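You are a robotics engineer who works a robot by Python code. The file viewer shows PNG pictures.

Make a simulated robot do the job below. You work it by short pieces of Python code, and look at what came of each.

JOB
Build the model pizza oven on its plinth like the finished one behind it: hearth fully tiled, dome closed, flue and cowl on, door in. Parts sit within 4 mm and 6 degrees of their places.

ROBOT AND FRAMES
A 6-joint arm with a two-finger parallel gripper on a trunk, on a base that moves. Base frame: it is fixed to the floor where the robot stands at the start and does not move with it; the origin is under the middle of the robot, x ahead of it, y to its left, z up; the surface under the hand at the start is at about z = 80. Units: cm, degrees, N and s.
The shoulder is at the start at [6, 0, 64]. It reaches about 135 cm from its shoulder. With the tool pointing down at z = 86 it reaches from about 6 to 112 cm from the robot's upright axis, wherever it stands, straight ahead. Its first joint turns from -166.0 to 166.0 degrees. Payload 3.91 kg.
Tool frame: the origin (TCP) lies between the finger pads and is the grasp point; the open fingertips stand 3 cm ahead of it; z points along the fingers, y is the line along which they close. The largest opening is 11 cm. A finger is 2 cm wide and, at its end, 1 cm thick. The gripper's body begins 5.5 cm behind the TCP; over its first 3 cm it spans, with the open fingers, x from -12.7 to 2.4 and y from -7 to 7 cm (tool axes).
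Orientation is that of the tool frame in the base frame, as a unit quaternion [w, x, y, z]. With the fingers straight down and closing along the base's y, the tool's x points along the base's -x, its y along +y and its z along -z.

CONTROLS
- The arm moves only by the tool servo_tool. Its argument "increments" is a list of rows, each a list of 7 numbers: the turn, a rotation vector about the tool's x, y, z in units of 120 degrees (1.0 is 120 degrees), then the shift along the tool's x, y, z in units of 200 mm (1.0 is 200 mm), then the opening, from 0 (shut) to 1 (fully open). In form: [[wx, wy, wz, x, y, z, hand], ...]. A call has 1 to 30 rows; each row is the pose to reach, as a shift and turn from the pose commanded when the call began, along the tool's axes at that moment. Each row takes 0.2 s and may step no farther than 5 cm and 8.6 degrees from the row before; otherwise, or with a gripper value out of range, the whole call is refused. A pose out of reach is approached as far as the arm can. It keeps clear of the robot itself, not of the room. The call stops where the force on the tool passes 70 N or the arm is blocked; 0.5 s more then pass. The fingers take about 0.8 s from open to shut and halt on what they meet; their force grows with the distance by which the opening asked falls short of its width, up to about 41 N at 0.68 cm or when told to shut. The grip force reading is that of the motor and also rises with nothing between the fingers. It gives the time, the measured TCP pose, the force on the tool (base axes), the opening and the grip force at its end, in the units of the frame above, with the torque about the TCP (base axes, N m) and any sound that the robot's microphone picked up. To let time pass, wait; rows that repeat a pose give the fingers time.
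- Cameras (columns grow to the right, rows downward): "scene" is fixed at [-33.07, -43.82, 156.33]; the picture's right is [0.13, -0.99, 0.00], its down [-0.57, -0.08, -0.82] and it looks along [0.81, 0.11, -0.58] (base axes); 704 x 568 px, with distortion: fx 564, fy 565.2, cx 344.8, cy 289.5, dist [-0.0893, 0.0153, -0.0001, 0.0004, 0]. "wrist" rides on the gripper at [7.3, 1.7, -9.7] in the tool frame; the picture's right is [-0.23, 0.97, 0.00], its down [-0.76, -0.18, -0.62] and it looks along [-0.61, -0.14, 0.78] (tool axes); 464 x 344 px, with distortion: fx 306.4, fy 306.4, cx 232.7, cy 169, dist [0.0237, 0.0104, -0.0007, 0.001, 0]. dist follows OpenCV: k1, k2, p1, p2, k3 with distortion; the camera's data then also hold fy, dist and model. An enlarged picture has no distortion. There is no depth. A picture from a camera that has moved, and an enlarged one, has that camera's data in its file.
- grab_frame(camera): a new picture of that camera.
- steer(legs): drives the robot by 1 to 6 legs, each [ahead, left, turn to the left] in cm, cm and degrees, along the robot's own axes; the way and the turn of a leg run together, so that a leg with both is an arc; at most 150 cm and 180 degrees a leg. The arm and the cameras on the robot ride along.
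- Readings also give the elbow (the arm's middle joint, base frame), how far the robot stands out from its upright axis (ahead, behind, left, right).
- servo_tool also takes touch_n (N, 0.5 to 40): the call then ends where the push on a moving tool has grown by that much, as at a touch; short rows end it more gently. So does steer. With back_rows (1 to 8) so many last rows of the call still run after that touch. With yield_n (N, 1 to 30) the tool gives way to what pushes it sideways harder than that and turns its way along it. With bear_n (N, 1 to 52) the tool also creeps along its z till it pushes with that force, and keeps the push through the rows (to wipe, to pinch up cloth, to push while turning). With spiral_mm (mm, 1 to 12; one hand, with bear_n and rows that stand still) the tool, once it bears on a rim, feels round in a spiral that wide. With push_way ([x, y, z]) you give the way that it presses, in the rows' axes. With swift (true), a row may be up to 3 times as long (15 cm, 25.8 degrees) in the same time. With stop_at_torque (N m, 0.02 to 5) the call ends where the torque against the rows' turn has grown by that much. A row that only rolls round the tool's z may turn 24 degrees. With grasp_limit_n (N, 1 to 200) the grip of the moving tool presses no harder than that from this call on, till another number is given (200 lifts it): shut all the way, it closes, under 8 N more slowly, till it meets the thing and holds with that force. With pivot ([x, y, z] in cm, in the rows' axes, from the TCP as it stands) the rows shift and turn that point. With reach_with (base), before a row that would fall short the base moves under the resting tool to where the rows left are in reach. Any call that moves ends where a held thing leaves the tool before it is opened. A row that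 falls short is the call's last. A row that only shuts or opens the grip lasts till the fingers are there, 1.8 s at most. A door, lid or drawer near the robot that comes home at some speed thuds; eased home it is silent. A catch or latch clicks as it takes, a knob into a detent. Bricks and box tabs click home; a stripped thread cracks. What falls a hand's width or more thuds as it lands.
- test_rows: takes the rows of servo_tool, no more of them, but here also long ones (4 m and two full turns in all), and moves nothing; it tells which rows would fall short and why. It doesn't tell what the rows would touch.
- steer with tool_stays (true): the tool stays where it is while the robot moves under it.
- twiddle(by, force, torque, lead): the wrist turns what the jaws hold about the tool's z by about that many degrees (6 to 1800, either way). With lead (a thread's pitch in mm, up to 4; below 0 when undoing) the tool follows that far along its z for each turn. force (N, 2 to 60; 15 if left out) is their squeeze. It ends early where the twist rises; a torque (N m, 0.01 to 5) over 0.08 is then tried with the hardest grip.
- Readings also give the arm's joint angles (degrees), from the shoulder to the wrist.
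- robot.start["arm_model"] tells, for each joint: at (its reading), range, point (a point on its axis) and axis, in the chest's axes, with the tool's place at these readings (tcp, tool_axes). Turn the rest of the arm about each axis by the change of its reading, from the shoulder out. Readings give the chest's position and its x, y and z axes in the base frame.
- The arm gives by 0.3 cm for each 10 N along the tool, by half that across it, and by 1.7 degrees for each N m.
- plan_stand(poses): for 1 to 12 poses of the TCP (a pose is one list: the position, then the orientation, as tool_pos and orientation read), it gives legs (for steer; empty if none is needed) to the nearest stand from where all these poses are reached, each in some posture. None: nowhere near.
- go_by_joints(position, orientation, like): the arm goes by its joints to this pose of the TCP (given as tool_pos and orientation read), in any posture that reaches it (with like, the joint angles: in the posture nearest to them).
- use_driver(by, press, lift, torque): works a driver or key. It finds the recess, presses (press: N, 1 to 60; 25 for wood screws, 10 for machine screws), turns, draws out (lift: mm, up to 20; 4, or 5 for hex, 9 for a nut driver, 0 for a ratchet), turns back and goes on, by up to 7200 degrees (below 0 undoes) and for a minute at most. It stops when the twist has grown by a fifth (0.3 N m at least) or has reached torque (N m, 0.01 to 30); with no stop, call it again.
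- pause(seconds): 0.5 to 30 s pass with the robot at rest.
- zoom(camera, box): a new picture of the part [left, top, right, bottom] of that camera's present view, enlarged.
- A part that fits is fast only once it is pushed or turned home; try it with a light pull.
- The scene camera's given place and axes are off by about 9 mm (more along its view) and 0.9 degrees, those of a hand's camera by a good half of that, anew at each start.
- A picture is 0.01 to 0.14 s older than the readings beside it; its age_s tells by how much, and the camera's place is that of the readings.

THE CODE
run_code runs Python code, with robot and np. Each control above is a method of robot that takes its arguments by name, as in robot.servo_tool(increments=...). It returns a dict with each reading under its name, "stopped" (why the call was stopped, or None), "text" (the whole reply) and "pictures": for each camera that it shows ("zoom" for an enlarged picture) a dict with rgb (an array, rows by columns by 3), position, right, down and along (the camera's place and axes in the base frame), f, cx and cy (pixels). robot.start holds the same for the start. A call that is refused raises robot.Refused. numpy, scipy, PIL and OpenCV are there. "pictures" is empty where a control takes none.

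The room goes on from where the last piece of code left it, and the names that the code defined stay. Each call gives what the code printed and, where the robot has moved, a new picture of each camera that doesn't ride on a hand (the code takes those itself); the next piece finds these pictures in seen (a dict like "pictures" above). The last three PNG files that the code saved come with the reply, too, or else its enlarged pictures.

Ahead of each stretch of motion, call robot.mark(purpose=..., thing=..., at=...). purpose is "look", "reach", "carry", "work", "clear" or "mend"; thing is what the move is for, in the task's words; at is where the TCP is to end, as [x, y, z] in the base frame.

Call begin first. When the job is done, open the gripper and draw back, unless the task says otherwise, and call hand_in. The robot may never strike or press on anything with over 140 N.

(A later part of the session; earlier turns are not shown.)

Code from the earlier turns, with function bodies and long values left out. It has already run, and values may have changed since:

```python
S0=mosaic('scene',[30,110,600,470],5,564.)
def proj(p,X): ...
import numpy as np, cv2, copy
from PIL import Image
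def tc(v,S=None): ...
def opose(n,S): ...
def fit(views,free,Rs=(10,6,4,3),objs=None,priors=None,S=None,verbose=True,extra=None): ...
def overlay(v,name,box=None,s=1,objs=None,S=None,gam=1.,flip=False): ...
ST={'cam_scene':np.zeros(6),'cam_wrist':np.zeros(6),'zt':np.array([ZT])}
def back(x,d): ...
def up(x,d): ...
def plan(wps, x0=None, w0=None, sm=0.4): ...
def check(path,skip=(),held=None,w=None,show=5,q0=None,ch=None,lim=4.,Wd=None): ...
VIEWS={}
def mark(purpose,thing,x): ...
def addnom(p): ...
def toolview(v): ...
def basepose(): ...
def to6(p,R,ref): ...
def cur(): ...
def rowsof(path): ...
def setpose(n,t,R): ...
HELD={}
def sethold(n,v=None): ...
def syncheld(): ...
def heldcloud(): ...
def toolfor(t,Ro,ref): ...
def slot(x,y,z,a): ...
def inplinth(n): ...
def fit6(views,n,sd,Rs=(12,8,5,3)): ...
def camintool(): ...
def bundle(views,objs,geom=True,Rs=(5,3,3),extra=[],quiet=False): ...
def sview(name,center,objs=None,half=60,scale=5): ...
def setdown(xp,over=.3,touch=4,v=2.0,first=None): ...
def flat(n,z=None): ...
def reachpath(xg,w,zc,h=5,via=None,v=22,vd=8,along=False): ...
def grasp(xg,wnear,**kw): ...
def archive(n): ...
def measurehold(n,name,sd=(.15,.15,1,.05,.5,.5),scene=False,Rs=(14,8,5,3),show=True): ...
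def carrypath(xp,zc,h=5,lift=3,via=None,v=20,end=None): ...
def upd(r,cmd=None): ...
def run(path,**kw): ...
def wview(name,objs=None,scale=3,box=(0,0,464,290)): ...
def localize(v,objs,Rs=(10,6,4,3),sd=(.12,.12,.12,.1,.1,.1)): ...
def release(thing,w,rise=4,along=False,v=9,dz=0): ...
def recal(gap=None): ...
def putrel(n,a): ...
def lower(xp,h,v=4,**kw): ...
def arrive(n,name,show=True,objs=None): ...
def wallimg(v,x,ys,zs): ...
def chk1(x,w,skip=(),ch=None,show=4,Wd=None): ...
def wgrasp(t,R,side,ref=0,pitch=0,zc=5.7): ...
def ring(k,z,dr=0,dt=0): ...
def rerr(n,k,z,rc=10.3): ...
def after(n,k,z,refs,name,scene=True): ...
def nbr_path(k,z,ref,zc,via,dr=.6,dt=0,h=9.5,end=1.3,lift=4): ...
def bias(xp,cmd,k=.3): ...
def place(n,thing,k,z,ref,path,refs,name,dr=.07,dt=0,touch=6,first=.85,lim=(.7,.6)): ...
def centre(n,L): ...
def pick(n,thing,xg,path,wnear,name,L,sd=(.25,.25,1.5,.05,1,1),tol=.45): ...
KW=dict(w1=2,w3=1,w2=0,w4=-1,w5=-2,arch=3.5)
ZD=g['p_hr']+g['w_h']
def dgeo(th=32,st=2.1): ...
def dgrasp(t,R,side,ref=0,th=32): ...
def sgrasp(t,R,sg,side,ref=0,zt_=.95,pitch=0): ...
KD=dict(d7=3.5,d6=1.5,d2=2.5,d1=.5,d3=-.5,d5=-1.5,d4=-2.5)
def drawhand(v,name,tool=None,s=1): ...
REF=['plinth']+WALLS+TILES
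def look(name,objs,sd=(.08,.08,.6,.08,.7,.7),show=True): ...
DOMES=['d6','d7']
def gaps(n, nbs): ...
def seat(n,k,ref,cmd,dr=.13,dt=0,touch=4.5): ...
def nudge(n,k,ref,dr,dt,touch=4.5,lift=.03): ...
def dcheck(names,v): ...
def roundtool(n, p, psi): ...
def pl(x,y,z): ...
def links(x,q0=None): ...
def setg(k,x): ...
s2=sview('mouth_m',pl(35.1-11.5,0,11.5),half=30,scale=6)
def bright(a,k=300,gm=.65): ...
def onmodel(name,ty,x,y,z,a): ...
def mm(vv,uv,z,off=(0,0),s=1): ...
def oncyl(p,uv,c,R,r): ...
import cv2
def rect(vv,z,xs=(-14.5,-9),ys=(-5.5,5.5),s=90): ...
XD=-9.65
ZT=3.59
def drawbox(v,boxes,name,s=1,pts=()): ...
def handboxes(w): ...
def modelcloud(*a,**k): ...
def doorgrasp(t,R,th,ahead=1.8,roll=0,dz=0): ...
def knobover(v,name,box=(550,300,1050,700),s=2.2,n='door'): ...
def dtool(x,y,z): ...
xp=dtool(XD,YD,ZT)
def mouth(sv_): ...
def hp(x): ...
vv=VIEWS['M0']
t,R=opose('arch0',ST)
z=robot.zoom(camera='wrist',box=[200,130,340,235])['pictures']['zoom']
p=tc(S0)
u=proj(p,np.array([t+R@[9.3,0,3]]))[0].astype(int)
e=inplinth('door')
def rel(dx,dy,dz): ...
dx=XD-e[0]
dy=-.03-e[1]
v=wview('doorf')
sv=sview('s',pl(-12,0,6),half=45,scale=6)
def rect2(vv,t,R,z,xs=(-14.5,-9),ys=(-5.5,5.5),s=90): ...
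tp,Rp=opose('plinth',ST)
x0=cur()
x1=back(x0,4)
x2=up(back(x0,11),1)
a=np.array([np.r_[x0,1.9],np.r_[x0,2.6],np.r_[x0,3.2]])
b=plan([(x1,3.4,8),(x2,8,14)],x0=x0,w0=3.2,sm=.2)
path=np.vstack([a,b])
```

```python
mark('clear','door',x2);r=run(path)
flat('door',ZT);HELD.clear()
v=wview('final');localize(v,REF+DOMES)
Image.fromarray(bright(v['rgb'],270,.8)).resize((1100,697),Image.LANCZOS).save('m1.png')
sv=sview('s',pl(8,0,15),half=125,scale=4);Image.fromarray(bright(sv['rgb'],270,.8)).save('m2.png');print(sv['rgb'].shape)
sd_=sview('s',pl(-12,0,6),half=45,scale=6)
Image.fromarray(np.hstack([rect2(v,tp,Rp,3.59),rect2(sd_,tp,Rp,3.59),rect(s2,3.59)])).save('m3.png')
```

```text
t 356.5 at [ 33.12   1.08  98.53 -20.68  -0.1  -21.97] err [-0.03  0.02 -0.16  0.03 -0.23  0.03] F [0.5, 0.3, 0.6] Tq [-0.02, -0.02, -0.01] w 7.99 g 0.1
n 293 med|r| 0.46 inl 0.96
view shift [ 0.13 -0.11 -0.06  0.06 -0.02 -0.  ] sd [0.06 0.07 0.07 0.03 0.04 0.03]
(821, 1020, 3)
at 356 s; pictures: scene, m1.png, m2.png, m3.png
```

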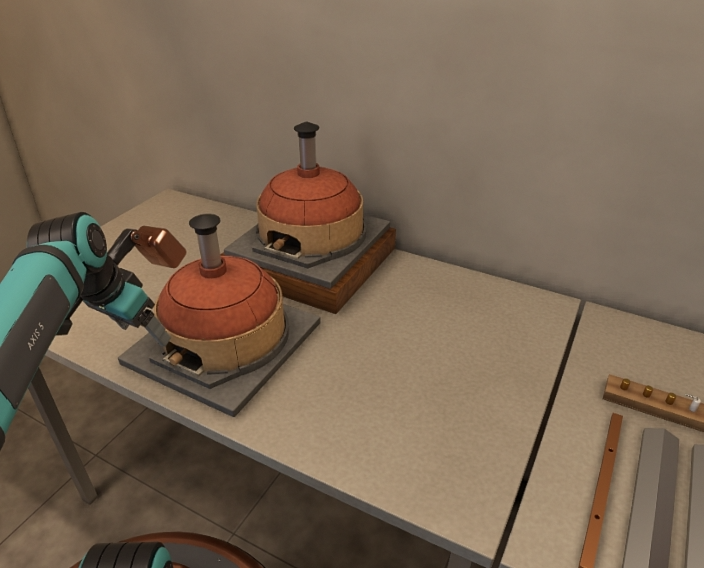

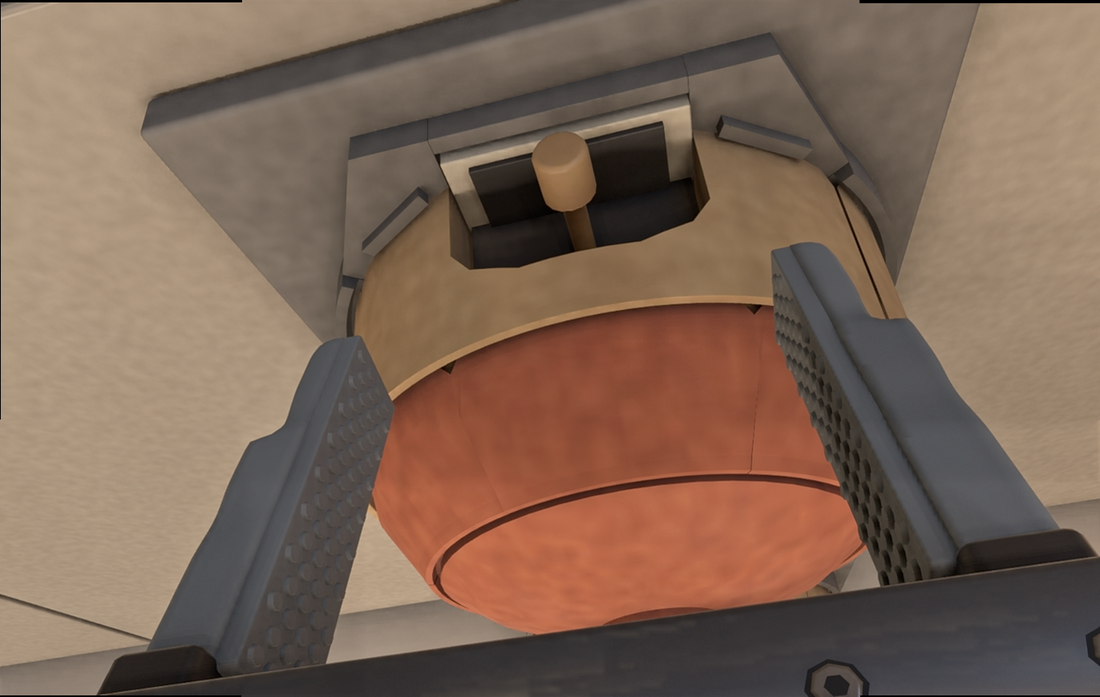

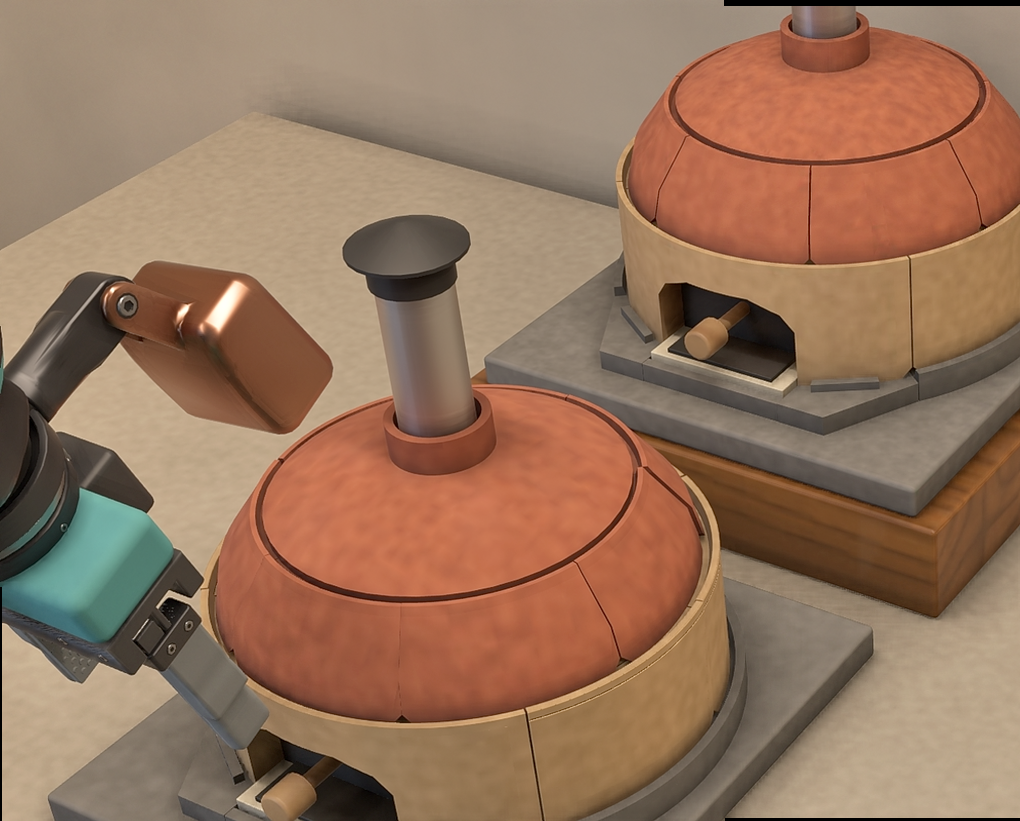

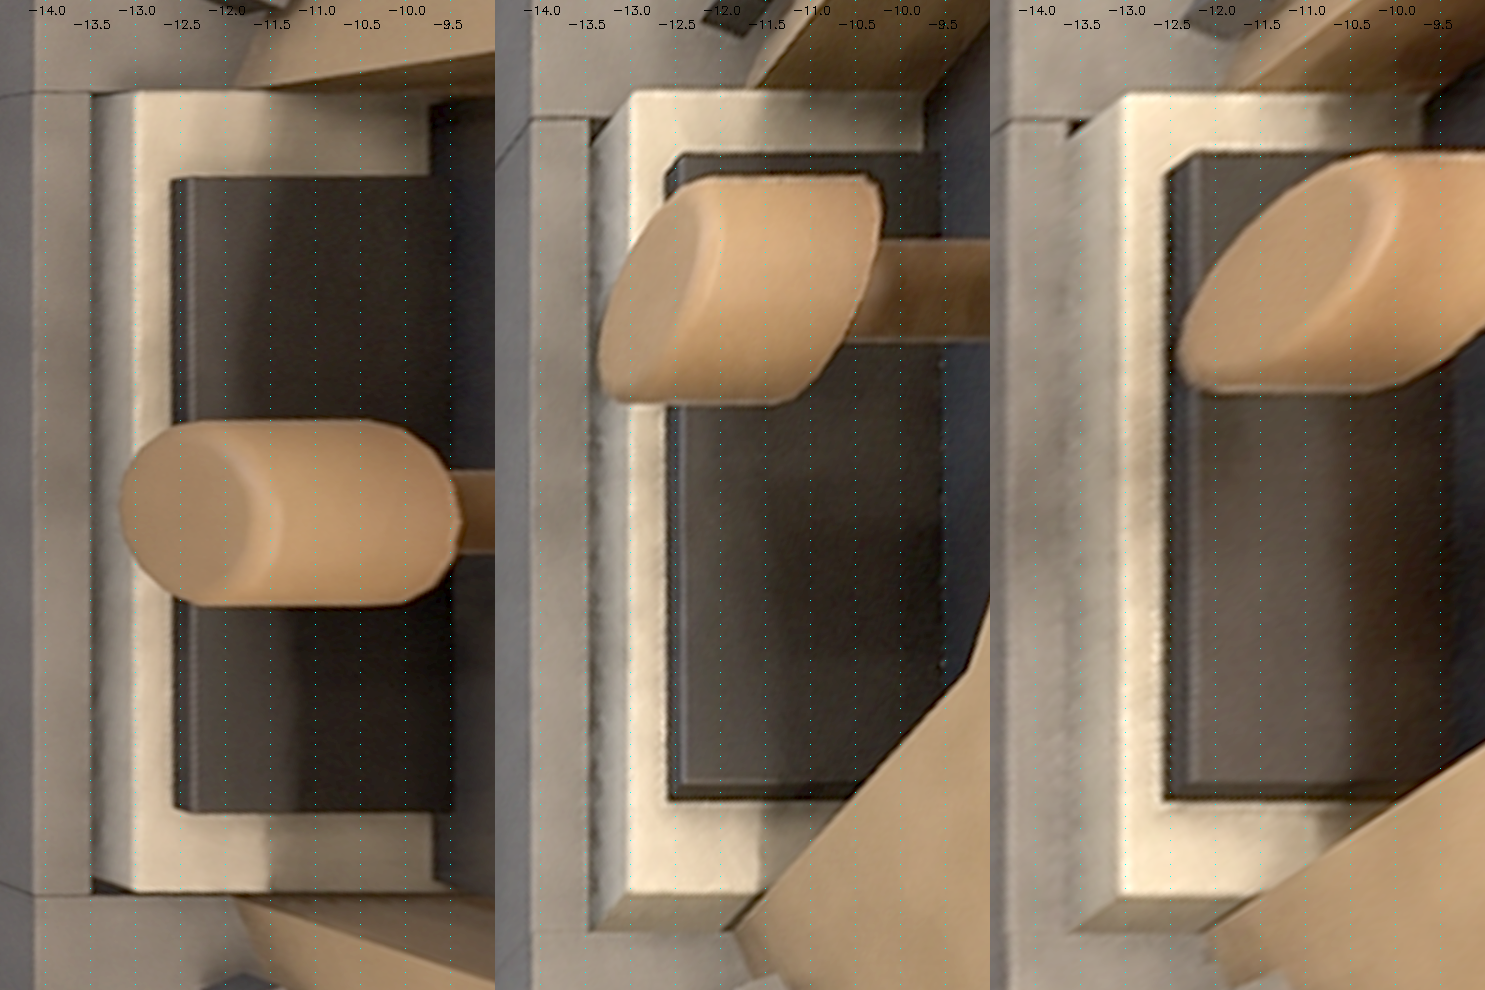

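```python
sa=sview('s',pl(0,0,9),half=105,scale=5);sb=sview('s',pl(0,0,23),half=50,scale=6)
S2={k:(x.copy() if hasattr(x,'copy') else x) for k,x in ST.items()}
names=DOMES+['cap','cowl','arch','w5','w4']
for n in names:
    if len(ST['o_'+n])==4: ST['o_'+n]=np.r_[ST['o_'+n],0,0]
pri={'o_'+n:(ST['o_'+n].copy(),np.array([.15,.15,.001 if n in('cap','cowl') else .7,.1,.7,.7])) for n in names}
fit([sa,sb,v],[('o_'+n,None) for n in names],Rs=(6,4,3),objs=names,priors=pri)
for n in DOMES: print(n,rerr(n,KD[n],ZD))
for n in ['arch','w5','w4']: print(n,rerr(n,KW[n] if n in KW else 3.5,3.22))
for n in ['cap','flue','cowl','door']: print(n,inplinth(n))
check(np.array([np.r_[cur(),8]]),show=6,lim=12)
overlay(sa,'c1',None,1.0)
```

```text
n 900 med|r| 0.13 inl 0.97
d6 [ 0.13 -0.07  0.02  0.24 -0.06 -0.05]
d7 [ 0.1  -0.05  0.02 -0.25  0.   -0.1 ]
d2 [ 0.12  0.03  0.02  0.68  0.01 -0.05]
d1 [ 0.03  0.05  0.01  0.64  0.01 -0.03]
d3 [ 0.12  0.    0.02  0.01  0.07 -0.06]
d5 [-0.09  0.03  0.01  0.73 -0.02 -0.04]
d4 [ 0.03 -0.09  0.01 -0.02  0.03 -0.04]
arch [-0.02  0.01  0.01  0.13 -0.07 -0.03]
w5 [ 0.04  0.05  0.01 -0.14  0.07 -0.04]
w4 [ 0.02  0.06 -0.   -0.22  0.15  0.01]
cap [-0.03  0.04 14.74 20.76  0.01 -0.08]
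flue [-0.13  0.02 17.54 16.72  0.    0.  ]
cowl [-0.18  0.01 25.11 20.64 -0.   -0.01]
door [-9.67  0.04  3.59 -0.07  0.    0.  ]
rows 1 ikerr 0.0 jmargin [153.  44.  18. 152.  43. 139.] | over/cowl 6.2@0, f-/d7 7.39@0, f+/d7 7.42@0, f-/arch 7.52@0, over/flue 7.53@0, f+/arch 7.55@0
at 356 s; pictures: c1.png
```

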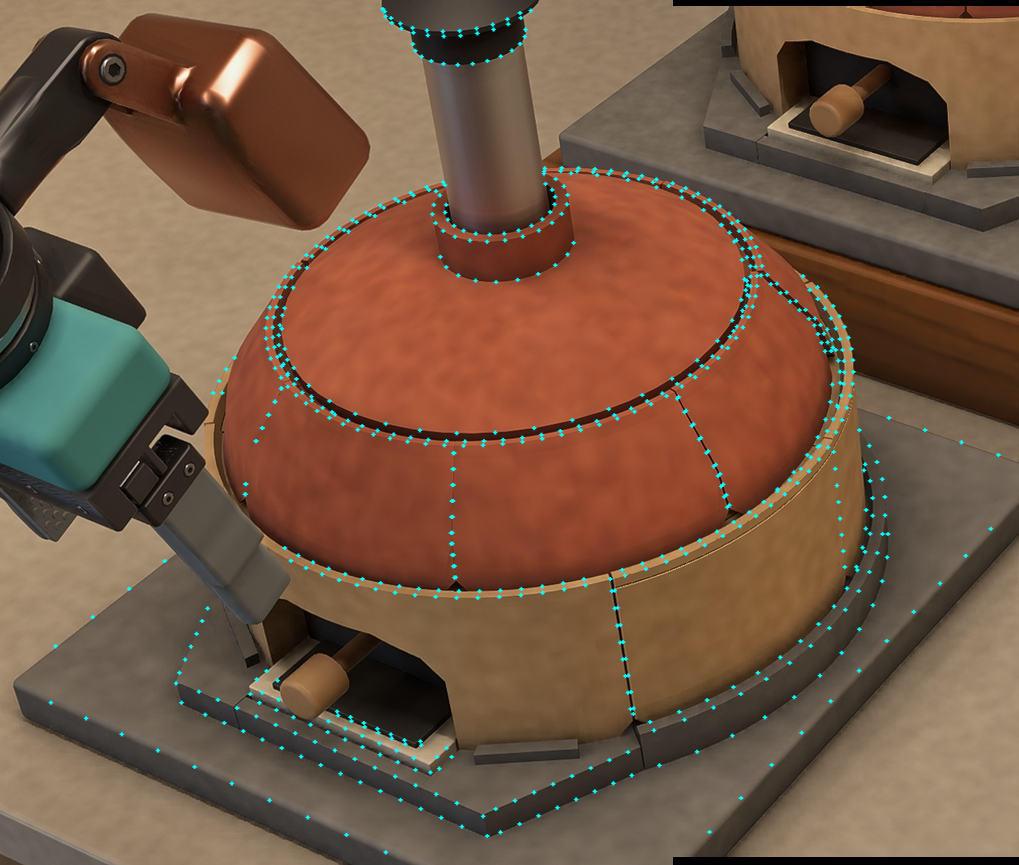

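Request:
hand_in()

```text
Handed in.
```

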